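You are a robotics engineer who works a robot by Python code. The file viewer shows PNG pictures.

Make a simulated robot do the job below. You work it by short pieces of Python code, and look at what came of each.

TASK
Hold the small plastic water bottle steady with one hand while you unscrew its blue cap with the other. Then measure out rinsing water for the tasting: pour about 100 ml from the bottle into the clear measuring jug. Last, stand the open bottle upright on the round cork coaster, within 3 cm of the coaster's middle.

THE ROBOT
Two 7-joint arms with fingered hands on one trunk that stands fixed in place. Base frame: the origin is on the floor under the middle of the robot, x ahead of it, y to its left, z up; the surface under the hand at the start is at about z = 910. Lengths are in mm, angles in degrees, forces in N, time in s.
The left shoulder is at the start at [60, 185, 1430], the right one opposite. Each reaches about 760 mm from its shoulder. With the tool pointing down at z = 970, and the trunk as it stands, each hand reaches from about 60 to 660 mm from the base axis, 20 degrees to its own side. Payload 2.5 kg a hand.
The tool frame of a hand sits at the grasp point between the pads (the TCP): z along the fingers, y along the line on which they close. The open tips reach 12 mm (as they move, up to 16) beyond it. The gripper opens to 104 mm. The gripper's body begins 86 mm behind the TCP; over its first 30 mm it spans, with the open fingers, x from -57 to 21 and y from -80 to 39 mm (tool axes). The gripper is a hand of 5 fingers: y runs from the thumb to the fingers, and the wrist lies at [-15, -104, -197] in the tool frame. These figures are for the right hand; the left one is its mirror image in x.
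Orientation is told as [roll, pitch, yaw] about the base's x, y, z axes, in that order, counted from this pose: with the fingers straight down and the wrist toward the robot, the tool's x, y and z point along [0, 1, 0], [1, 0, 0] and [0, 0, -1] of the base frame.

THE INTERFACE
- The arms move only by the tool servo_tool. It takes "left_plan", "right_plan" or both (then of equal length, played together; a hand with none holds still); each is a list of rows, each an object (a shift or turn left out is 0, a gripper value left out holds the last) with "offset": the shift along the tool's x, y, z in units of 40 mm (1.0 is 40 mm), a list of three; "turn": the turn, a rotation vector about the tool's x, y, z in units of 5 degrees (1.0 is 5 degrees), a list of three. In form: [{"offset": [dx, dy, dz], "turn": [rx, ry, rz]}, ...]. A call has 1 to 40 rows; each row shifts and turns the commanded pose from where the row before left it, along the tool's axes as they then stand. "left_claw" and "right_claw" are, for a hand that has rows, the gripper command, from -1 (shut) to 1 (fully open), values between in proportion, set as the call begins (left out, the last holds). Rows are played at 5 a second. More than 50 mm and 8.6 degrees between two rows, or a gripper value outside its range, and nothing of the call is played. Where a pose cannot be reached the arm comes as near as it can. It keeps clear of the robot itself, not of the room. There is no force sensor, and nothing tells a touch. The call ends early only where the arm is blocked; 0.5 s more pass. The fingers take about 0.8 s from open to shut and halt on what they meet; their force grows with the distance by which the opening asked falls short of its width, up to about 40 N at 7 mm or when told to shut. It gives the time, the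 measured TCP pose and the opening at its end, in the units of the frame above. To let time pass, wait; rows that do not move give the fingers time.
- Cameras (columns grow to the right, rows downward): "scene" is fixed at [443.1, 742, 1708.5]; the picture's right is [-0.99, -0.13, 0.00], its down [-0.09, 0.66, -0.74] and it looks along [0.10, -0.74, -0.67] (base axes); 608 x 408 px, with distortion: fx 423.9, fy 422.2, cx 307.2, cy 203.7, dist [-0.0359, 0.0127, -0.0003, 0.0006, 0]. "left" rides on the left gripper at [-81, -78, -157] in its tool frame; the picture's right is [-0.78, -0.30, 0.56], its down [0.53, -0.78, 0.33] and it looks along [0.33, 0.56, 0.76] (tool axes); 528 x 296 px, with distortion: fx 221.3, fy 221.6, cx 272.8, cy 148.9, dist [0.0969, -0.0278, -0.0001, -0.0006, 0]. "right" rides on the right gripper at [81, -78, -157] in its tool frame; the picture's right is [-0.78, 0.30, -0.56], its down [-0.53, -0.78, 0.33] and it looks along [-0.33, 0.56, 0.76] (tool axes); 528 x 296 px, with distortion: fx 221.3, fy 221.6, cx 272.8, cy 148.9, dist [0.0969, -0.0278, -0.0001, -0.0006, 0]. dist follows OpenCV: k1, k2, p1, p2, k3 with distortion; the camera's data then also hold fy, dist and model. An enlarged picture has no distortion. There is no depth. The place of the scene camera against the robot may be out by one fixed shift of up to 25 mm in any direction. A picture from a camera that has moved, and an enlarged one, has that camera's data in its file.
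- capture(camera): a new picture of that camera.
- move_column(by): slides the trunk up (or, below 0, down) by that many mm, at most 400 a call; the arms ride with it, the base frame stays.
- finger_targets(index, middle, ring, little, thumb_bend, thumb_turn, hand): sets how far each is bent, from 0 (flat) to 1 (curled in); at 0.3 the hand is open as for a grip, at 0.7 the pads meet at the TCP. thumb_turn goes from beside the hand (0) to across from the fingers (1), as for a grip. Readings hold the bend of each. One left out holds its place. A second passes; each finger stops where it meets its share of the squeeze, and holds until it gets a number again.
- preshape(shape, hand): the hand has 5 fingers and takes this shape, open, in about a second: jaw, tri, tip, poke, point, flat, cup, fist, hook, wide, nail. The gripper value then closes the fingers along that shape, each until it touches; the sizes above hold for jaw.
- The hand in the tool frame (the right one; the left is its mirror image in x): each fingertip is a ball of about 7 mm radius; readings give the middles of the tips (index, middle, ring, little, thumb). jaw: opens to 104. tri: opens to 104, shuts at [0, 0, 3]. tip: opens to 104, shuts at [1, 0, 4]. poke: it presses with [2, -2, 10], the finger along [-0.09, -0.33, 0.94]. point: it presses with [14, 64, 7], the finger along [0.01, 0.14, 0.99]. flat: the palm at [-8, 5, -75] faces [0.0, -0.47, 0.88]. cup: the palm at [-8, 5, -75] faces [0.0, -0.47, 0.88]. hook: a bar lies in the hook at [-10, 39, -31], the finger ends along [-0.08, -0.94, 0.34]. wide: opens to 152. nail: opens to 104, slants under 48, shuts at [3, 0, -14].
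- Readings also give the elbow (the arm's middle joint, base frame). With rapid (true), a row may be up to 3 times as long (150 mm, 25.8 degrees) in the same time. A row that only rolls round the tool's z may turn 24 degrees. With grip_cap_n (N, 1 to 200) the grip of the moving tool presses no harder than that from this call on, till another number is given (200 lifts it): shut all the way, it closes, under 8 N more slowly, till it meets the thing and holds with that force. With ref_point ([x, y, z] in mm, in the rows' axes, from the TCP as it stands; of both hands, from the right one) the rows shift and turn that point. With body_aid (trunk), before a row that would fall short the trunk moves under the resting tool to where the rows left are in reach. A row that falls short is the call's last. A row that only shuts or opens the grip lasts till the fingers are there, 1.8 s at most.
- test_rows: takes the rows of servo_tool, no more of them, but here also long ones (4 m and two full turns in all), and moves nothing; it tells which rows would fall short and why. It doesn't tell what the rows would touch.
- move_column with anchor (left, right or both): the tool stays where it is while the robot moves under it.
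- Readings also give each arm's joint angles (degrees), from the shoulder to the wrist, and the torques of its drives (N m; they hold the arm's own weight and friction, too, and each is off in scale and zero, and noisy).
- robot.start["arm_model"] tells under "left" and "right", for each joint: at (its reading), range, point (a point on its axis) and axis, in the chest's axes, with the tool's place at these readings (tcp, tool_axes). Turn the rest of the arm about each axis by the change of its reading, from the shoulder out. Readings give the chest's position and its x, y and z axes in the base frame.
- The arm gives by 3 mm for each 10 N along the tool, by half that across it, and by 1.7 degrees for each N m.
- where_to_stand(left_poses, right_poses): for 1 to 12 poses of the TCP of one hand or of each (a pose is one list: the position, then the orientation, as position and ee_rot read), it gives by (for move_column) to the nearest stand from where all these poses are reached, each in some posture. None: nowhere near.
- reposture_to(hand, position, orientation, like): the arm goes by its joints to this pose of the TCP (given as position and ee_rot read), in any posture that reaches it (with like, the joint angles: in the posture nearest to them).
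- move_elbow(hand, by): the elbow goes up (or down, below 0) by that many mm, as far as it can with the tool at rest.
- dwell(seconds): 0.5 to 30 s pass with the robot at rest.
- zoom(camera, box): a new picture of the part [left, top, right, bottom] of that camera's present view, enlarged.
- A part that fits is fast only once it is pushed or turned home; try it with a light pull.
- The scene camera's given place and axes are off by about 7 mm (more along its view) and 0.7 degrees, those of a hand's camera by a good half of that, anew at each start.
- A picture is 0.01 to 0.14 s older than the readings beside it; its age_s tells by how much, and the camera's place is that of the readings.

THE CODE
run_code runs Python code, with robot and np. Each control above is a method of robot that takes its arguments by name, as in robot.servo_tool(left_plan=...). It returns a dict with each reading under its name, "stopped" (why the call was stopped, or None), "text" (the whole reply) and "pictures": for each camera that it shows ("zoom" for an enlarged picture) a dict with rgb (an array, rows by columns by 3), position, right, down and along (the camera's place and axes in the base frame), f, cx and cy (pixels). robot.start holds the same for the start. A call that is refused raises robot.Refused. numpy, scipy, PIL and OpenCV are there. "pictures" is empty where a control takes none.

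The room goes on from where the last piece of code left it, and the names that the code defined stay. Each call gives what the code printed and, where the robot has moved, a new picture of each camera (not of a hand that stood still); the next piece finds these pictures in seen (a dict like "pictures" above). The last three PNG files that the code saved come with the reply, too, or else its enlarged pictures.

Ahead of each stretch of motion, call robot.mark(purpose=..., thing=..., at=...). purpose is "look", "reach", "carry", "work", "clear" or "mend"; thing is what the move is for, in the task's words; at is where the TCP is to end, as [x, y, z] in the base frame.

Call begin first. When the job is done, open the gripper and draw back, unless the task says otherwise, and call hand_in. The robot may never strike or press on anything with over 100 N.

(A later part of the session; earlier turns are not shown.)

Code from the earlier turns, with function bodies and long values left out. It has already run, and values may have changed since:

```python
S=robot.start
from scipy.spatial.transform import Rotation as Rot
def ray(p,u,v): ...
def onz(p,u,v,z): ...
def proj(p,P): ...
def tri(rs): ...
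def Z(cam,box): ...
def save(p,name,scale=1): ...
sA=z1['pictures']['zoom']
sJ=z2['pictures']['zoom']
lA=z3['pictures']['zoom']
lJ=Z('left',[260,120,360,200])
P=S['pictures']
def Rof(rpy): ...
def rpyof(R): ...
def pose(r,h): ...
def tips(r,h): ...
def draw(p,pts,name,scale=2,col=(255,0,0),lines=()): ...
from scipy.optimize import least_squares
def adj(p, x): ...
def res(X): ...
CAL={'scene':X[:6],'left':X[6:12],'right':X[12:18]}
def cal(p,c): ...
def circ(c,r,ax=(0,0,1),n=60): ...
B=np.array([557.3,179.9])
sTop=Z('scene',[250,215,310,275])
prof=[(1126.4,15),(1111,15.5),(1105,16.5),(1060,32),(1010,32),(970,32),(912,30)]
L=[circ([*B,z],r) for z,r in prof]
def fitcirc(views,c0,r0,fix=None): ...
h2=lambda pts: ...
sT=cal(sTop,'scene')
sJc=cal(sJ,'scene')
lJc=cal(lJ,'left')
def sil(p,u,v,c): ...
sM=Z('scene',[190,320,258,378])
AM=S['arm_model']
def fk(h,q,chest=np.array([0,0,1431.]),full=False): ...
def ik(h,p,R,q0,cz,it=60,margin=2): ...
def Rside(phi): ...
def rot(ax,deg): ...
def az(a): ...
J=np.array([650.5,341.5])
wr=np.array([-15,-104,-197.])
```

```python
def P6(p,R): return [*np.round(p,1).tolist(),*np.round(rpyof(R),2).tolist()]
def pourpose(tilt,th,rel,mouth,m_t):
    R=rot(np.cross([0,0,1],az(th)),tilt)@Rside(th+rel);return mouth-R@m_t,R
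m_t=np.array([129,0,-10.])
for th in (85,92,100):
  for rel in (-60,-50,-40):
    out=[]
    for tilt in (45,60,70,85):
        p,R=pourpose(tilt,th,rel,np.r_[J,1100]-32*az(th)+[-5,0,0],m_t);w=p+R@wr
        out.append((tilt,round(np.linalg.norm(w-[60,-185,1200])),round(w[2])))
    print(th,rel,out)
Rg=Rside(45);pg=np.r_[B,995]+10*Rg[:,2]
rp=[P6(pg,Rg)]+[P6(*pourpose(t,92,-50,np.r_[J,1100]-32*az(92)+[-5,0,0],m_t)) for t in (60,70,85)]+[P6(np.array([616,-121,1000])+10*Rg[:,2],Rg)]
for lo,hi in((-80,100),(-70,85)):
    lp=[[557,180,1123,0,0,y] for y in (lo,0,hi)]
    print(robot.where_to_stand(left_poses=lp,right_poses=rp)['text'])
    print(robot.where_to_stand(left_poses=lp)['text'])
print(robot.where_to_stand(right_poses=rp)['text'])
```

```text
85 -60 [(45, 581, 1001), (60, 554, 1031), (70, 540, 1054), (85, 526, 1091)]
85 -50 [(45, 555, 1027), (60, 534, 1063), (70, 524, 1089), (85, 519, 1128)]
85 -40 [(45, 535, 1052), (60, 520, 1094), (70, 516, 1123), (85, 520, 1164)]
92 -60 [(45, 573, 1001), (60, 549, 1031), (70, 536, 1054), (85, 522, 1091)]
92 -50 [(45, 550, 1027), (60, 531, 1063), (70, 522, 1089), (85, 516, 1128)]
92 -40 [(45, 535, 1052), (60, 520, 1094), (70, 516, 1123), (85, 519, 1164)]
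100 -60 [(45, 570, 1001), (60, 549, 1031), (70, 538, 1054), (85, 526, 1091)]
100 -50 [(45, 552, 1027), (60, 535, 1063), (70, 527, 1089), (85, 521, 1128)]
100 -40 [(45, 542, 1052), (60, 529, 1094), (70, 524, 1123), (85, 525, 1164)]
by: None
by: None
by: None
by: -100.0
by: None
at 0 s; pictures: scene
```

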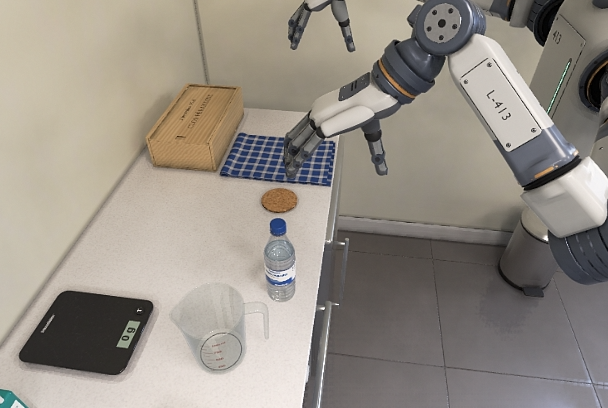

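```python
from scipy.interpolate import CubicSpline, PchipInterpolator
from scipy.spatial.transform import Slerp
def RL(phi):  # left hand, index up
    z=az(phi);x=np.array([0,0,-1.]);return np.stack([x,np.cross(z,x),z],1)
def RD(yaw): return Rof([0,0,yaw])
def rows_of(start,poses):
    p0,Ra=start;out=[]
    for p,R in poses:
        out.append({'offset':(Ra.T@(np.array(p)-p0)/40).tolist(),'turn':(np.degrees(Rot.from_matrix(Ra.T@R).as_rotvec())/5).tolist()})
        p0,Ra=np.array(p,float),R
    return out
def lpour(tilt,th,rel,mouth,m_t):
    R=rot(np.cross([0,0,1],az(th)),tilt)@RL(th+rel);return mouth-R@m_t,R
mL=np.array([-126,0,-10.])
U=np.array([505,-40.])
def shifted(ps,dz): return [(np.array(p,float)+[0,0,dz],R) for p,R in ps]
Rg=RL(-25);pg=np.r_[B,998]+10*Rg[:,2]
path=[(pg-110*Rg[:,2]+[0,0,15],Rg),(pg,Rg),(pg+[0,0,25],Rg),(np.r_[U,1023]+10*RL(-50)[:,2],RL(-50)),(np.array([590,190,1060.]),RL(-35))]
for t in (30,50,70,85): path.append(lpour(t,75,-110,np.r_[J,1100+max(0,70-t)*1.5]-(25+max(0,70-t)*1.5)*az(75),mL))
r=robot.test_rows(left_plan=rows_of(pose(S,'left'),shifted(path,130)));print(r['text'])
q=np.array(S['left_joint angles']);cur=shifted([pose(S,'left')],-130)[0]
for p,R in path:
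    sl=Slerp([0,1],Rot.from_matrix([cur[1],R]))
    for s in np.linspace(0,1,12)[1:]: q,e,el=ik('left',cur[0]+(p-cur[0])*s,sl(s).as_matrix(),q,1301)
    cur=(p,R);print(p.round(),q.round(),round(e,1),el.round())
for a,b in((-80,120),(-90,130)):
  rp=[(np.r_[U,1190],RD(a)),(np.r_[U,1148],RD(a))]+[(np.r_[U,1148],RD(y)) for y in np.linspace(a,b,12)[1:]]
  print(robot.test_rows(right_plan=rows_of(pose(S,'right'),shifted(rp,130)))['text'])
```

```text
left hand would fall short: row 3 (row 3: the arm would meet the robot's body; short by 9.0 mm and 0.0 degrees; another posture of the arm reaches the last pose; with body_aid the robot looks for a place from which the rows are in reach)
left fingertips at the last pose, as now bent (base frame): [[646.0, 198.0, 1170.0], [642.0, 181.0, 1168.0], [635.0, 166.0, 1164.0], [613.0, 157.0, 1159.0], [602.0, 194.0, 1279.0]]
[ 467.  222. 1013.] [-14. -21.  24. 105. -79.  17. 156.] 0.1 [  15.   96. 1049.]
[566. 176. 998.] [  5. -21.  22.  82. -50.  12. 118.] 0.2 [ 101.   95. 1049.]
[ 566.  176. 1023.] [  3. -18.  16.  88. -50.   4. 122.] 0.1 [  92.  106. 1044.]
[ 511.  -48. 1023.] [ -6. -20. -10.  88. -53.   6. 122.] 0.0 [  52.   88. 1048.]
[ 590.  190. 1060.] [  6.  10.  -4.  90. -36.  -8. 137.] 0.0 [ 108.  233. 1039.]
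[ 621.  193. 1053.] [ 13.  15. -10.  84. -14. -16. 150.] 0.1 [ 139.  250. 1050.]
[ 620.  191. 1052.] [ 14.  17. -12.  87.   1. -21. 158.] 0.0 [ 141.  259. 1053.]
[ 622.  199. 1060.] [ 15.  21. -13.  88.  18. -25. 165.] 0.1 [ 146.  277. 1061.]
[ 621.  193. 1092.] [ 17.  20.  -9.  94.  27. -34. 170.] 0.1 [ 152.  273. 1062.]
right hand would fall short: row 10, 11, 12, 13 (row 10: joint 7 at its end (1 is at the shoulder); short by 1.0 mm and 16.0 degrees; another posture of the arm reaches the last pose; with body_aid the robot looks for a place from which the rows are in reach)
right fingertips at the last pose, as now bent (base frame): [[471.0, 8.0, 1275.0], [485.0, 17.0, 1274.0], [500.0, 25.0, 1278.0], [514.0, 31.0, 1297.0], [535.0, -91.0, 1276.0]]
right hand would fall short: row 10, 11, 12, 13 (row 10: joint 7 at its end (1 is at the shoulder); short by 0.0 mm and 20.0 degrees; another posture of the arm reaches the last pose; with body_aid the robot looks for a place from which the rows are in reach)
right fingertips at the last pose, as now bent (base frame): [[464.0, 1.0, 1275.0], [476.0, 13.0, 1274.0], [489.0, 24.0, 1278.0], [502.0, 32.0, 1297.0], [543.0, -85.0, 1276.0]]
at 0 s; pictures: scene
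```

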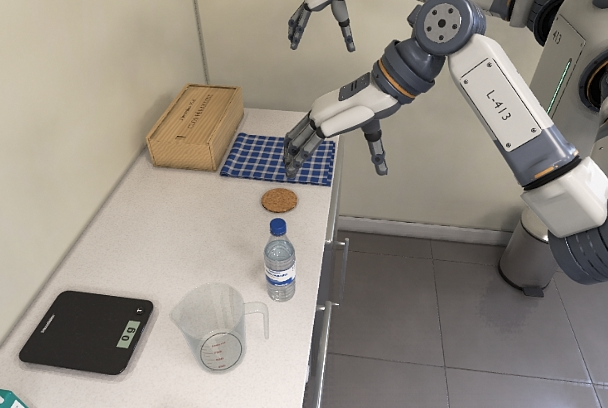

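```python
def iksw(h,p,R,cz,sw,q0,it=80,lim=False):
    # sw: elbow swivel, 0 = straight down, + = outward
    q=np.array(q0,float);sg=1 if h=='left' else -1
    for k in range(it):
        T,RT,pts,axs=fk(h,q,np.array([0,0,cz]),True)
        sh=pts[1];w=p+R@np.array([15*sg,-104,-197.]);n=(w-sh)/np.linalg.norm(w-sh)
        d=np.array([0,0,-1.]);d-=n*(d@n);d/=np.linalg.norm(d);o=np.cross(n,d)*sg
        t=-np.sin(np.radians(sw))*d+np.cos(np.radians(sw))*o
        e=np.r_[p-T,Rot.from_matrix(R@RT.T).as_rotvec()*200,-(pts[3]-sh)@t]
        if np.linalg.norm(e)<0.3:break
        Je=np.cross(axs,pts[3]-pts)@t;Je[3:]=0
        Jm=np.vstack([np.cross(axs,T-pts).T,axs.T*200,Je])
        dq=np.degrees(Jm.T@np.linalg.solve(Jm@Jm.T+30*np.eye(7),e));q+=dq*min(1,15/max(np.abs(dq).max(),1e-9))
    return q,np.linalg.norm(e),pts[3]
def follow(h,q,cur,path,cz,sws,n=10):
    for (p,R),sw0,sw1 in zip(path,sws[:-1],sws[1:]):
        sl=Slerp([0,1],Rot.from_matrix([cur[1],R]))
        for s in np.linspace(0,1,n+1)[1:]: q,e,el=iksw(h,cur[0]+(p-cur[0])*s,sl(s).as_matrix(),cz,sw0+(sw1-sw0)*s,q)
        cur=(p,R);print(' ',np.round(p),q.round(),round(e,1),el.round())
for sw in (30,55):
    print('left sw',sw);follow('left',np.array(S['left_joint angles']),shifted([pose(S,'left')],-130)[0],path,1301,[85]+[sw]*len(path))
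for sw in (50,85,110):
    print('right sw',sw);rp=[(np.r_[U,1148],RD(y)) for y in (0,-40,-80,-110,-40,0,40,80,110)]
    follow('right',np.array(S['right_joint angles']),shifted([pose(S,'right')],-130)[0],rp,1301,[85]+[sw]*len(rp),6)
```

```text
left sw 30
  [ 467.  222. 1013.] [-19.  21. -12. 105. -90. -29. 197.] 0.2 [  -3.  276. 1054.]
  [566. 176. 998.] [  7.  18. -28.  82. -83. -37. 196.] 0.0 [ 110.  261. 1046.]
  [ 566.  176. 1023.] [  7.  20. -27.  88. -76. -37. 188.] 0.0 [ 107.  267. 1047.]
  [ 511.  -48. 1023.] [ 15.  14. -55.  88. -75. -39. 187.] 0.0 [ 141.  235. 1047.]
  [ 590.  190. 1060.] [  8.  21. -16.  90. -60. -17. 172.] 0.0 [ 115.  278. 1053.]
  [ 621.  193. 1053.] [ 15.  21. -18.  84. -28. -18. 171.] 0.1 [ 144.  275. 1060.]
  [ 620.  191. 1052.] [ 15.  21. -17.  87.  -7. -21. 171.] 0.1 [ 144.  277. 1061.]
  [ 622.  199. 1060.] [ 16.  22. -15.  88.  16. -25. 169.] 0.1 [ 147.  283. 1064.]
  [ 621.  193. 1092.] [ 17.  24. -14.  94.  25. -32. 177.] 0.1 [ 153.  289. 1069.]
left sw 55
  [ 467.  222. 1013.] [-10.  39. -32. 105. -77. -49. 200.] 0.0 [  38.  345. 1084.]
  [566. 176. 998.] [ 18.  31. -52.  82. -69. -53. 202.] 0.0 [ 148.  309. 1077.]
  [ 566.  176. 1023.] [ 18.  33. -51.  88. -64. -54. 196.] 0.0 [ 147.  318. 1082.]
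  [ 511.  -48. 1023.] [ 32.  21. -79.  88. -63. -56. 196.] 0.0 [ 199.  263. 1082.]
  [ 590.  190. 1060.] [ 17.  37. -39.  90. -61. -33. 193.] 0.0 [ 141.  337. 1092.]
  [ 621.  193. 1053.] [ 24.  35. -41.  84. -42. -28. 207.] 0.1 [ 167.  330. 1099.]
  [ 620.  191. 1052.] [ 24.  36. -41.  87. -27. -27. 213.] 0.0 [ 167.  333. 1101.]
  [ 622.  199. 1060.] [ 24.  38. -37.  88.  -7. -23. 213.] 0.1 [ 166.  341. 1106.]
  [ 621.  193. 1092.] [ 26.  40. -36.  94.  10. -27. 213.] 0.1 [ 169.  350. 1116.]
right sw 50
  [ 505.  -40. 1148.] [  65.   17.  -49.  101. -147.  106. -128.] 0.0 [ 303. -250. 1201.]
  [ 505.  -40. 1148.] [  69.    4.  -53.   88. -161.  126.  -97.] 0.0 [ 317. -188. 1216.]
  [ 505.  -40. 1148.] [  77.   -8.  -54.   59. -161.  135.  -66.] 0.0 [ 321. -130. 1252.]
  [ 505.  -40. 1148.] [  90.  -22.  -50.   16. -156.  128.  -47.] 0.1 [ 305.  -70. 1312.]
  [ 505.  -40. 1148.] [  69.    4.  -53.   88. -161.  126.  -97.] 0.0 [ 317. -188. 1216.]
  [ 505.  -40. 1148.] [  65.   17.  -49.  101. -147.  106. -128.] 0.0 [ 303. -250. 1201.]
  [ 505.  -40. 1148.] [  64.   25.  -44.   96. -122.   88. -168.] 0.0 [ 292. -287. 1206.]
  [ 505.  -40. 1148.] [  71.   22.  -46.   75.  -96.   89. -216.] 0.0 [ 306. -274. 1231.]
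  [ 505.  -40. 1148.] [  79.   12.  -48.   49.  -88.  103. -253.] 0.0 [ 325. -227. 1265.]
right sw 85
  [ 505.  -40. 1148.] [  91.   28.  -82.  101. -123.   87. -108.] 0.0 [ 307. -295. 1307.]
  [ 505.  -40. 1148.] [  91.   13.  -82.   88. -125.  111.  -75.] 0.0 [ 327. -227. 1309.]
  [ 505.  -40. 1148.] [  92.   -2.  -83.   59. -119.  124.  -49.] 0.0 [ 329. -155. 1314.]
  [ 505.  -40. 1148.] [  94.  -20.  -83.   16. -119.  125.  -42.] 0.1 [ 306.  -74. 1322.]
  [ 505.  -40. 1148.] [  91.   13.  -82.   88. -125.  111.  -75.] 0.0 [ 327. -227. 1309.]
  [ 505.  -40. 1148.] [  91.   28.  -82.  101. -123.   87. -108.] 0.0 [ 307. -295. 1307.]
  [ 505.  -40. 1148.] [  91.   37.  -82.   96. -101.   63. -158.] 0.0 [ 288. -331. 1308.]
  [ 505.  -40. 1148.] [  92.   31.  -84.   75.  -68.   68. -219.] 0.0 [ 301. -308. 1311.]
  [ 505.  -40. 1148.] [  93.   18.  -84.   49.  -56.   89. -257.] 0.0 [ 323. -248. 1316.]
right sw 110
  [ 505.  -40. 1148.] [ 112.   27. -108.  101. -109.   69. -100.] 0.0 [ 294. -289. 1389.]
  [ 505.  -40. 1148.] [ 108.   12. -105.   88. -105.   95.  -67.] 0.0 [ 316. -223. 1381.]
  [ 505.  -40. 1148.] [ 104.   -3. -104.   59.  -95.  112.  -45.] 0.0 [ 322. -152. 1362.]
  [ 505.  -40. 1148.] [  98.  -20. -106.   16.  -93.  122.  -41.] 0.1 [ 305.  -73. 1329.]
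  [ 505.  -40. 1148.] [ 108.   12. -105.   88. -105.   95.  -67.] 0.0 [ 316. -223. 1381.]
  [ 505.  -40. 1148.] [ 112.   27. -108.  101. -109.   69. -100.] 0.0 [ 294. -289. 1389.]
  [ 505.  -40. 1148.] [ 113.   34. -113.   96.  -86.   45. -157.] 0.0 [ 277. -322. 1386.]
  [ 505.  -40. 1148.] [ 109.   29. -112.   75.  -43.   55. -229.] 0.0 [ 294. -301. 1373.]
  [ 505.  -40. 1148.] [ 103.   16. -110.   49.  -33.   82. -265.] 0.0 [ 319. -244. 1355.]
at 0 s; pictures: none, as the robot has not moved
```

```python
Rg=RL(-25);pg=np.r_[B,998]+10*Rg[:,2]
pre=pg-115*Rg[:,2]+[0,0,75]
q0=np.array(S['left_joint angles'])
for sw in (35,50):
    qp,e,el=iksw('left',pre,Rg,1301,sw,[-15,30,-22,105,96,39,19]);print('pre',pre,qp.round(),e,el.round())
    for s in np.linspace(0,1,9):
        T,RT=fk('left',q0+(qp-q0)*s);print('  ',T.round(),rpyof(RT).round())
    path=[(pg-80*Rg[:,2],Rg),(pg,Rg),(pg+[0,0,25],Rg),(np.r_[U,1023]+10*RL(-50)[:,2],RL(-50)),(np.array([620,150,1060.]),RL(-32))]
    for t in (30,50,70,85): path.append(lpour(t,95,-127,np.r_[J,1100+max(0,70-t)*1.5]-(25+max(0,70-t)*1.0)*az(95),mL))
    path+=[(np.array([620,100,1060.]),RL(-35)),(np.array([616,-121,1075.])+10*RL(-50)[:,2],RL(-50))]
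    follow('left',qp,(pre,Rg),path,1301,[sw]*(len(path)+1),5)
```

```text
pre [ 462.13768236  224.27491748 1073.        ] [-20.  26. -11. 119. 114.  33.  -4.] 0.007101800883214466 [  -6.  301. 1066.]
   [ 450.  278. 1348.] [ 0.  0. -0.]
   [ 463.  193. 1316.] [-12.  -4. -15.]
   [ 461.  118. 1302.] [-25. -12. -23.]
   [ 454.   63. 1307.] [-41. -22. -22.]
   [ 455.   39. 1321.] [-59. -29. -11.]
   [ 466.   47. 1329.] [-78. -30.   7.]
   [ 481.   87. 1316.] [-91. -23.  27.]
   [ 486.  150. 1273.] [-96. -11.  46.]
   [ 462.  224. 1203.] [-90.   0.  65.]
  [494. 209. 998.] [-10.  24. -22.  97.  93.  36.  19.] 0.0 [  37.  290. 1052.]
  [566. 176. 998.] [  9.  21. -33.  82. 100.  40.  17.] 0.0 [ 116.  272. 1051.]
  [ 566.  176. 1023.] [  8.  23. -32.  88. 107.  41.   9.] 0.1 [ 114.  279. 1053.]
  [ 511.  -48. 1023.] [ 18.  16. -60.  88. 107.  43.   9.] 0.0 [ 152.  243. 1053.]
  [ 620.  150. 1060.] [ 19.  21. -31.  83. 117.  31.   1.] 0.0 [ 160.  271. 1065.]
  [ 670.  209. 1054.] [ 28.  18. -28.  60.  93.  20.  57.] 0.0 [ 199.  262. 1082.]
  [ 671.  197. 1054.] [ 30.  16. -31.  58.  93.  24.  78.] 0.1 [ 206.  250. 1082.]
  [ 671.  197. 1063.] [ 30.  16. -33.  60.  98.  25.  92.] 0.1 [ 208.  247. 1083.]
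  [ 672.  192. 1095.] [ 31.  16. -34.  68. 115.  28.  90.] 0.0 [ 210.  251. 1085.]
  [ 620.  100. 1060.] [ 22.  18. -38.  81. 116.  34.   1.] 0.2 [ 173.  257. 1066.]
  [ 622. -129. 1075.] [ 40.  -6. -58.  56. 113.  36.   9.] 0.1 [ 239.  142. 1102.]
pre [ 462.13768236  224.27491748 1073.        ] [-16.  39. -21. 119. 115.  45.   4.] 0.0022237237205941806 [  18.  348. 1089.]
   [ 450.  278. 1348.] [ 0.  0. -0.]
   [ 465.  198. 1316.] [-12.  -5. -13.]
   [ 465.  127. 1301.] [-26. -12. -20.]
   [ 460.   75. 1303.] [-41. -21. -19.]
   [ 462.   51. 1314.] [-59. -27.  -9.]
   [ 471.   59. 1320.] [-77. -27.   8.]
   [ 484.   96. 1307.] [-90. -20.  27.]
   [ 486.  154. 1267.] [-95. -10.  46.]
   [ 462.  224. 1203.] [-90.   0.  65.]
  [494. 209. 998.] [ -4.  34. -35.  97. 101.  48.  21.] 0.0 [  62.  327. 1070.]
  [566. 176. 998.] [ 16.  29. -47.  82. 108.  50.  21.] 0.0 [ 139.  301. 1069.]
  [ 566.  176. 1023.] [ 15.  31. -46.  88. 114.  51.  14.] 0.1 [ 137.  310. 1074.]
  [ 511.  -48. 1023.] [ 28.  20. -74.  88. 115.  53.  14.] 0.0 [ 187.  260. 1074.]
  [ 620.  150. 1060.] [ 26.  29. -46.  83. 121.  40.   9.] 0.0 [ 179.  301. 1087.]
  [ 670.  209. 1054.] [ 33.  25. -42.  60. 103.  28.  60.] 0.0 [ 209.  285. 1098.]
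  [ 671.  197. 1054.] [ 35.  22. -46.  58. 104.  31.  80.] 0.1 [ 217.  272. 1098.]
  [ 671.  197. 1063.] [ 35.  21. -47.  60. 108.  32.  96.] 0.1 [ 220.  269. 1099.]
  [ 672.  192. 1095.] [ 37.  23. -48.  68. 121.  35.  97.] 0.3 [ 224.  275. 1105.]
  [ 620.  100. 1060.] [ 30.  25. -52.  81. 121.  43.   9.] 0.1 [ 195.  284. 1088.]
  [ 622. -129. 1075.] [ 46.  -3. -70.  56. 122.  43.  15.] 0.0 [ 258.  154. 1119.]
at 0 s; pictures: none, as the robot has not moved
```

```python
pre=pg-110*Rg[:,2]+[0,0,45]
qp,e,el=iksw('left',pre,Rg,1301,45,qp);print(qp.round(),e)
def show(r,hs=('left','right')):
    print('t',r['t'],'stopped',r['stopped'],'chest',r['chest position'])
    for h in hs: print(h,r[h+'_position'],r[h+'_ee_rot'],'w',r[h+'_width'],'q',r[h+'_joint angles'],'el',r[h+'_elbow'])
robot.mark(purpose='reach',thing='water bottle',at=pg.round().tolist())
r=robot.reposture_to(hand='left',position=(pre+[0,0,130]).tolist(),orientation=rpyof(Rg).tolist(),like=qp.tolist());show(r)
if r['stopped'] is None and np.linalg.norm(np.array(r['left_position'])-pre-[0,0,130])<10:
    r=robot.move_column(by=-130);show(r)
```

```text
[-16.  33. -21. 112. 106.  41.  10.] 0.0299210176151469
t 3.6 stopped None chest [-0.1, -0.2, 1431.4]
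left [467.0, 222.4, 1171.5] [-90.0, 0.2, 65.1] w 103.8 q [-16.4, 32.4, -19.6, 112.1, 106.3, 40.1, 9.0] el [14.3, 323.7, 1200.8]
right [513.0, -122.5, 1354.8] [0.0, 0.0, 0.0] w 103.9 q [88.0, 37.0, -61.4, 99.6, -119.5, 97.0, -127.1] el [285.0, -335.4, 1433.4]
t 5.8 stopped None chest [-0.0, 0.1, 1301.5]
left [466.4, 222.7, 1043.4] [-90.0, 0.2, 65.0] w 103.8 q [-16.3, 32.2, -19.6, 111.6, 105.7, 39.9, 9.6] el [14.6, 320.7, 1072.6]
right [513.5, -123.0, 1224.8] [0.0, 0.0, 0.0] w 103.9 q [87.8, 37.1, -61.5, 99.8, -119.6, 96.9, -127.0] el [283.0, -333.2, 1305.2]
at 6 s; pictures: scene, right, left
```

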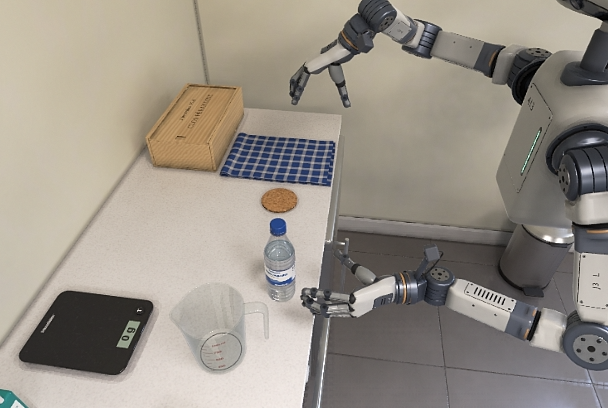

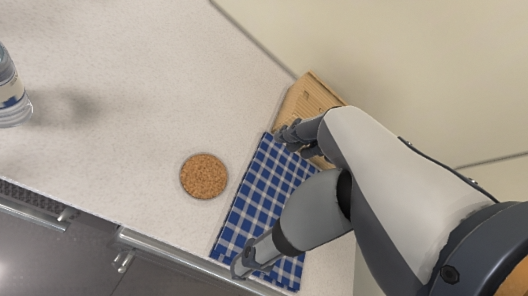

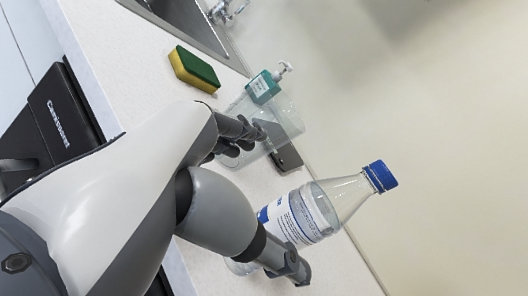

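```python
r1=r
l2=Z('left',[290,140,410,250]);l2b=Z('left',[205,150,405,290]);l2c=Z('left',[350,150,410,205])
prof=[(1126.4,15.3),(1113,15.7),(1108,16.5),(1096,14.2),(1082,19.2),(1067,25.3),(1049,30.8),(1025,32.7),(970,32.7),(912,30)]
L=[circ([*B,z],r_) for z,r_ in prof]
draw(cal(l2,'left'),[],'a.png',2,lines=L);draw(cal(l2b,'left'),[],'b.png',2,lines=L);save(l2,'c.png',2)
```

```text
at 6 s; pictures: a.png, b.png, c.png
```

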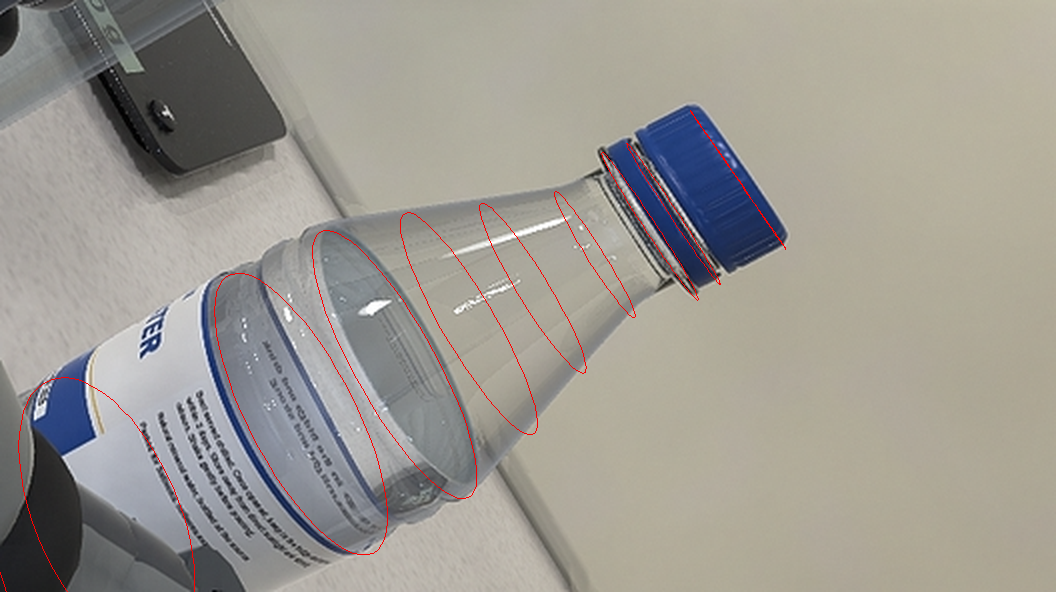

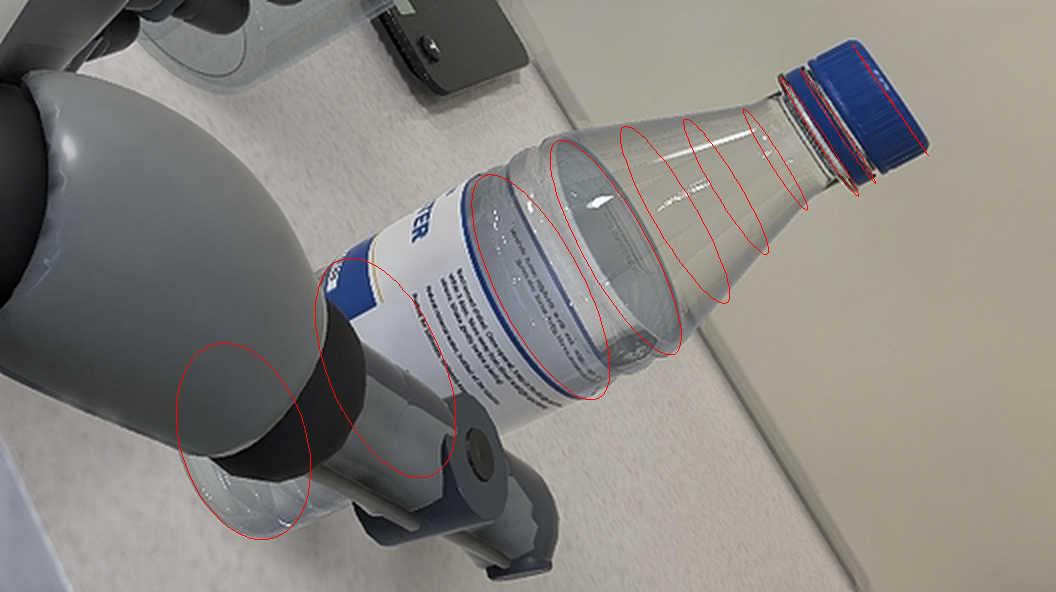

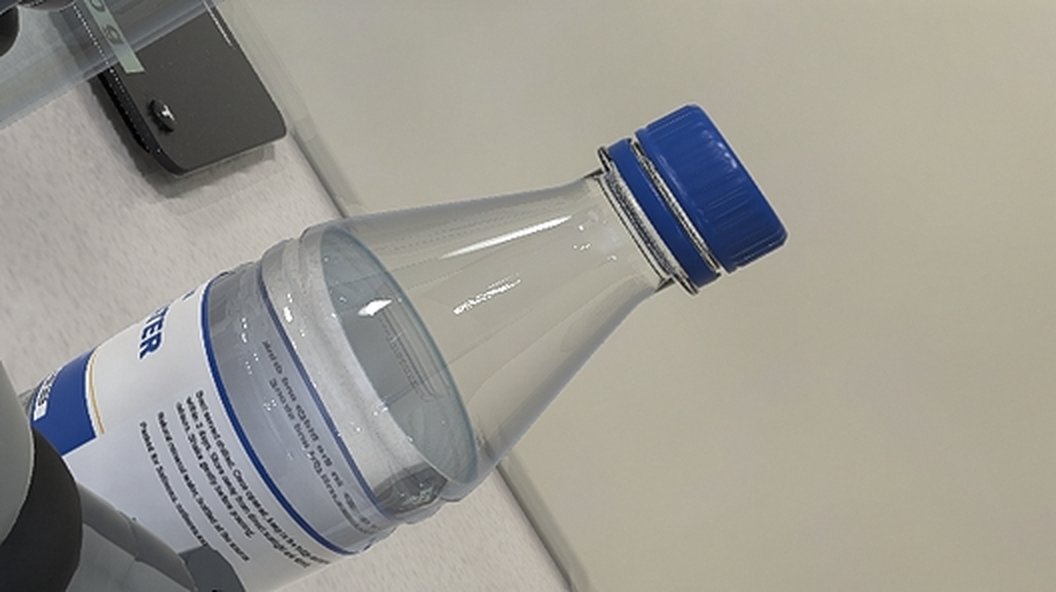

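```python
from scipy.spatial.transform import RotationSpline
CMD={'left':(pre.copy(),Rg.copy()),'right':pose(r,'right')}
def ease(n,a=0.3,b=0.3):
    t=(np.arange(n*50)+.5)/(n*50);v=np.minimum(1,np.minimum(t/max(a,1e-6),(1-t)/max(b,1e-6)));v=np.sin(v*np.pi/2)
    c=np.cumsum(v);return (c/c[-1])[49::50]
def plan(start,wps,v=30,w=6,n=None,a=0.3,b=0.3):
    ps=np.array([start[0]]+[p for p,R in wps],float);Rs=Rot.from_matrix([start[1]]+[R for p,R in wps])
    d=[max(np.linalg.norm(ps[i+1]-ps[i])/v,np.degrees((Rs[i].inv()*Rs[i+1]).magnitude())/w,1e-3) for i in range(len(wps))]
    t=np.r_[0,np.cumsum(d)]
    if n is None: n=max(2,int(np.ceil(t[-1]/(1-0.364*(a+b)))))
    s=np.clip(ease(n,a,b)*t[-1],0,t[-1])
    pp=PchipInterpolator(t,ps)(s);RR=Slerp(t,Rs)(s).as_matrix()
    return list(zip(pp,RR))
def play(left=None,right=None,test=False,**kw):
    args={}
    n=max(len(left or []),len(right or []))
    for h,ps in(('left',left),('right',right)):
        if ps:
            ps=list(ps)+[ps[-1]]*(n-len(ps));args[h+'_plan']=rows_of(CMD[h],ps)
    if test: 
        t=robot.test_rows(**args)['text'];print(n,'rows:',t);return t
    r=robot.servo_tool(**args,**kw)
    for h,ps in(('left',left),('right',right)):
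        if ps:
            CMD[h]=(np.array(ps[-1][0],float),ps[-1][1]);p,R=pose(r,h)
            print(h,'err',(p-CMD[h][0]).round(1),np.degrees(Rot.from_matrix(R@CMD[h][1].T).as_rotvec()).round(1))
    show(r,[h for h,ps in(('left',left),('right',right)) if ps]);return r
pl=plan(CMD['left'],[(pg-55*Rg[:,2]+[0,0,10],Rg),(pg,Rg)],v=22,b=0.45)
t=play(left=pl,test=True)
if 'short' not in t:
    r=play(left=pl)
    lv=Z('left',[230,120,470,296]);save(lv,'a.png',2)
```

```text
8 rows: every row is in reach
left fingertips at the last pose, as now bent (base frame): [[594.0, 227.0, 1004.0], [595.0, 227.0, 987.0], [592.0, 230.0, 970.0], [573.0, 235.0, 955.0], [543.0, 121.0, 998.0]]
left err [ 0.1 -1.4 -0.4] [-0.2  0.1 -0. ]
t 7.8 stopped None chest [-0.0, 0.1, 1301.5]
left [566.5, 174.3, 997.6] [-90.0, 0.2, 65.0] w 103.8 q [6.6, 17.7, -27.2, 81.8, 95.5, 36.2, 16.9] el [104.6, 257.7, 1044.9]
at 8 s; pictures: scene, left, a.png
```

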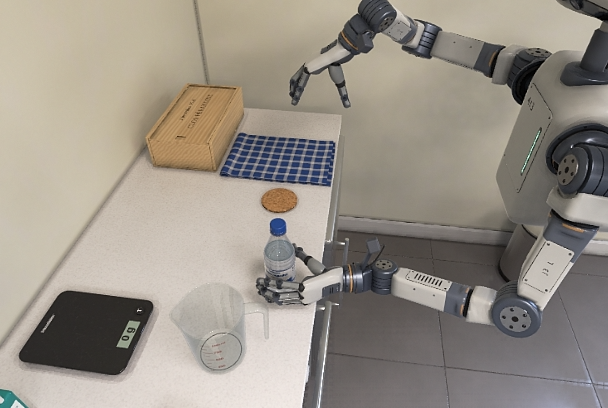

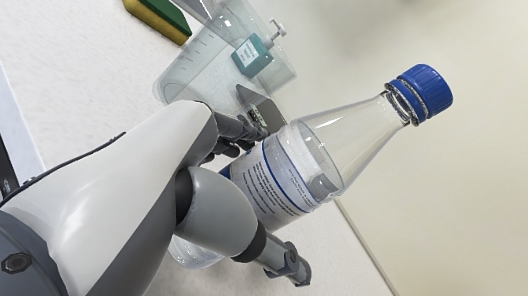

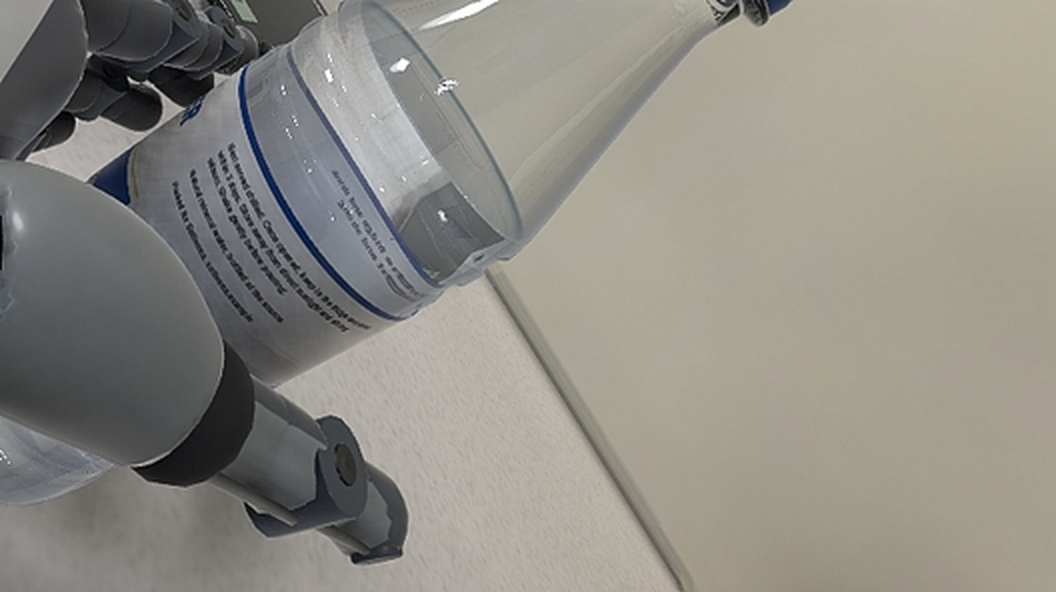

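```python
lv0=seen['left']
r=play(left=[CMD['left']],left_claw=-1,grip_cap_n=30)
print(r['text'])
lv=Z('left',[240,40,480,240]);
L=[circ([*B,z],r_) for z,r_ in [(1128,15.3)]+prof[1:]]
draw(cal(lv,'left'),[],'a.png',2,lines=L)
sv=Z('scene',[235,210,375,320]);draw(cal(sv,'scene'),[],'b.png',2,lines=L[:2]+L[-1:])
```

```text
left err [ 0.3 -1.5  0. ] [-0.1  0.  -0. ]
t 10.1 stopped None chest [-0.0, 0.1, 1301.5]
left [566.7, 174.2, 998.0] [-90.0, 0.1, 65.0] w 47.3 q [6.6, 17.7, -27.2, 81.8, 95.5, 36.2, 16.7] el [105.3, 255.8, 1044.6]
t: 10.1
left_position: [566.7, 174.2, 998.0]
left_ee_rot: [-90.0, 0.1, 65.0]
left_width: 47.3
left_shape: jaw
left_bend: [0.5, 0.5, 0.49, 0.5, 0.55, 1.0]
left_fingertips: [[-6.5, 33.0, 4.3], [11.5, 34.1, 4.1], [27.3, 35.6, -0.1], [42.7, 35.9, -12.9], [-0.8, -31.3, 3.1]]
left_joint angles: [6.6, 17.7, -27.2, 81.8, 95.5, 36.2, 16.7]
left_joint torques: [6.28, 2.15, 1.22, 4.18, -0.66, 0.35, 0.01]
left_elbow: [105.3, 255.8, 1044.6]
right_position: [513.7, -122.5, 1224.8]
right_ee_rot: [0.0, 0.0, 0.0]
right_width: 103.9
right_shape: jaw
right_bend: [0.3, 0.3, 0.3, 0.3, 0.3, 0.97]
right_fingertips: [[5.8, 57.7, 3.5], [-10.5, 60.2, 4.0], [-28.1, 58.4, -0.7], [-43.3, 57.6, -18.8], [-0.5, -58.5, 1.7]]
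right_joint angles: [87.8, 37.1, -61.5, 99.9, -119.6, 96.9, -126.9]
right_joint torques: [9.12, -0.3, 3.74, -0.01, -0.47, -0.21, 0.04]
right_elbow: [283.0, -333.2, 1305.2]
left joints allow a turn about the tool's z of: [80.0, -40.0]
trunk travel left (down, up): [-695.0, 245.0]
chest position: [-0.0, 0.1, 1301.5]
chest axes: [[1.0, 0.0, 0.0], [0.0, 1.0, 0.0], [0.0, 0.0, 1.0]]
at 10 s; pictures: scene, left, a.png, b.png
```

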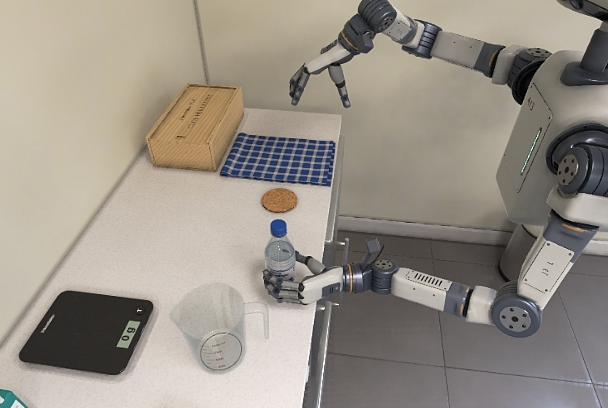

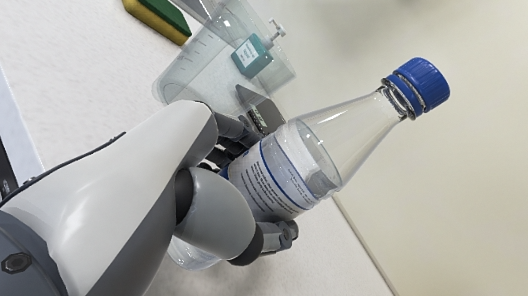

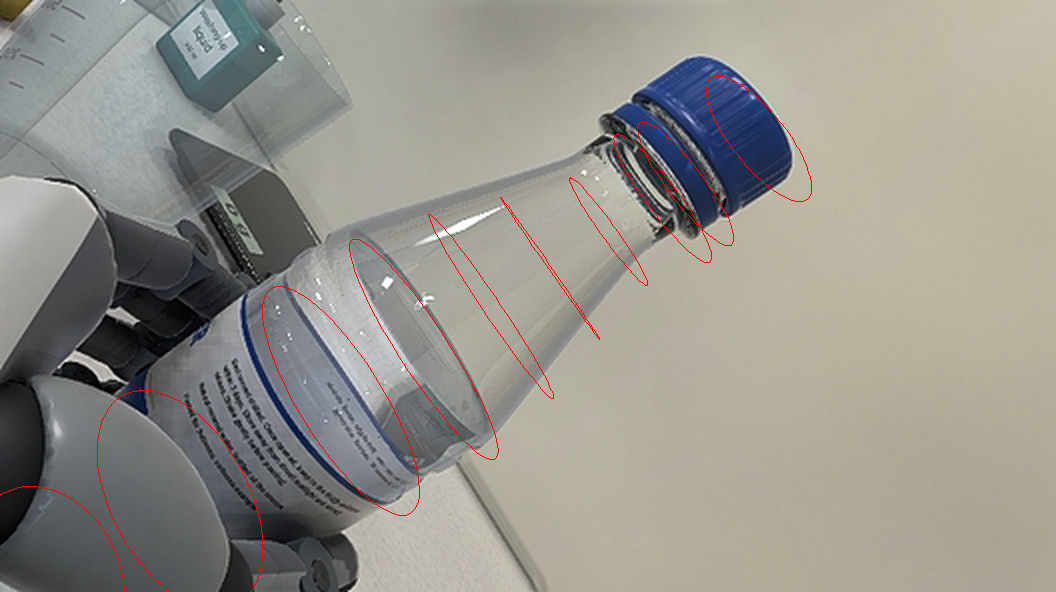

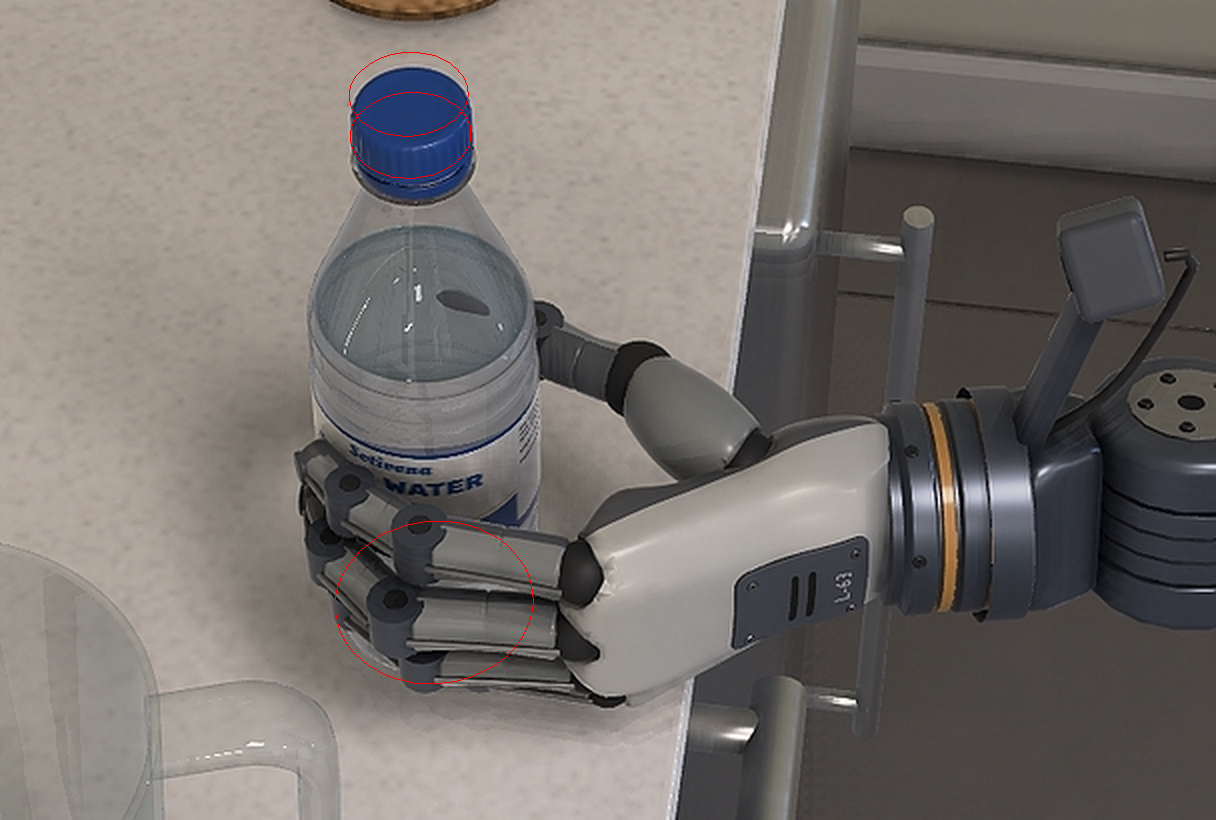

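```python
U=np.array([505,-45.])
robot.mark(purpose='reach',thing='blue cap',at=[505,-45,1152])
r=robot.preshape(shape='tri',hand='right');print(r['right_fingertips'],r['right_bend'],r['right_width'])
for a,b in((-85,45),(-95,48),(-105,50),(-115,45)):
    pr=plan(CMD['right'],[(np.r_[U,1195],RD(a))],w=8,a=.2,b=.2)+[(np.r_[U,1152],RD(a))]+[(np.r_[U,1152],RD(y)) for y in np.linspace(a,b,18)[1:]]
    t=robot.test_rows(right_plan=rows_of(CMD['right'],pr))['text'];print(a,b,len(pr),t.split('\n')[0])
RU=RL(-50);pU=np.r_[U,1023]+11*RU[:,2]-2*RU[:,1]
pl=plan(CMD['left'],[(pg+[-2,-8,18],Rg),(pg*.7+pU*.3+[0,0,17],RL(-32)),(pU,RU)],v=25,a=.4,b=.4)
t=play(left=pl,test=True)
```

```text
[[8.7, 58.0, 2.7], [-8.9, 58.7, 3.6], [-25.0, -7.2, -51.8], [-35.2, -8.5, -55.5], [-0.5, -58.5, 1.7]] [0.31, 0.3, 0.93, 0.92, 0.3, 0.97] 101.7
-85 45 31 every row is in reach
-95 48 32 every row is in reach
-105 50 34 every row is in reach
-115 45 35 right hand would fall short: row 16, 17, 18 (row 16: joint 3, 6 at its end (1 is at the shoulder); short by 6.0 mm and 6.0 degrees; another posture of the arm reaches the last pose; with body_aid the robot looks for a place from which the rows are in reach)
15 rows: every row is in reach
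left fingertips at the last pose, as now bent (base frame): [[538.0, -37.0, 1029.0], [538.0, -37.0, 1012.0], [537.0, -32.0, 996.0], [530.0, -23.0, 980.0], [488.0, -78.0, 1024.0]]
at 11 s; pictures: scene
```

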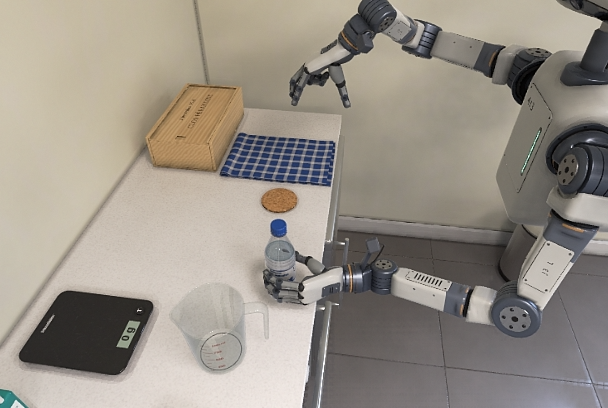

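```python
Y0,Y1=-98,47
pl=plan(CMD['left'],[(pg+[-2,-8,18],Rg),(pg*.7+pU*.3+[0,0,17],RL(-32)),(pU,RU)],n=16,a=.4,b=.4)
pr=plan(CMD['right'],[(np.r_[U,1192],RD(Y0))],n=16,a=.25,b=.3)
t=play(left=pl,right=pr,test=True)
if 'short' not in t:
    robot.mark(purpose='carry',thing='water bottle',at=pU.round().tolist())
    r=play(left=pl,right=pr,right_claw=0.15)
    print(r['left_fingertips'],r['right_fingertips'])
    lv=Z('left',[240,40,480,240]);save(lv,'a.png',2)
    u,v=proj(cal(P['scene'],'scene'),[*U,1080])[0];sv=Z('scene',[int(u-70),int(v-50),int(u+70),int(v+50)]);save(sv,'b.png',2)
    rv=Z('right',[200,130,360,250]);save(rv,'c.png',2)
```

```text
16 rows: every row is in reach
left fingertips at the last pose, as now bent (base frame): [[538.0, -37.0, 1029.0], [538.0, -37.0, 1012.0], [537.0, -32.0, 996.0], [530.0, -23.0, 980.0], [488.0, -78.0, 1024.0]]
right fingertips at the last pose, as now bent (base frame): [[505.0, -103.0, 1189.0], [488.0, -101.0, 1188.0], [481.0, -34.0, 1244.0], [470.0, -30.0, 1247.0], [513.0, 14.0, 1190.0]]
left err [ 0.9 -1.3 -0.8] [-0.  -0.1 -0. ]
right err [ 1.6  2.4 -0.5] [ 0.1 -0.   0.2]
t 14.7 stopped None chest [0.4, 0.0, 1301.1]
left [511.4, -56.0, 1022.2] [-90.1, -0.1, 40.0] w 43.8 q [9.5, 8.0, -46.1, 86.7, 98.4, 31.9, 4.6] el [118.1, 208.2, 1034.1]
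right [506.6, -42.6, 1191.5] [0.0, 0.1, -97.8] w 59.9 q [111.7, -13.7, -121.8, 36.4, -73.0, 115.4, -44.4] el [304.5, -106.7, 1386.7]
[[-5.0, 31.2, 4.8], [11.1, 31.9, 4.7], [28.3, 33.5, 0.2], [42.9, 32.9, -12.6], [0.5, -31.3, 2.5]] [[9.2, 36.9, 4.6], [-8.4, 36.2, 3.8], [-25.2, -7.1, -54.6], [-36.3, -8.0, -62.4], [0.1, -38.7, 2.7]]
at 15 s; pictures: scene, right, left, a.png, b.png, c.png
```

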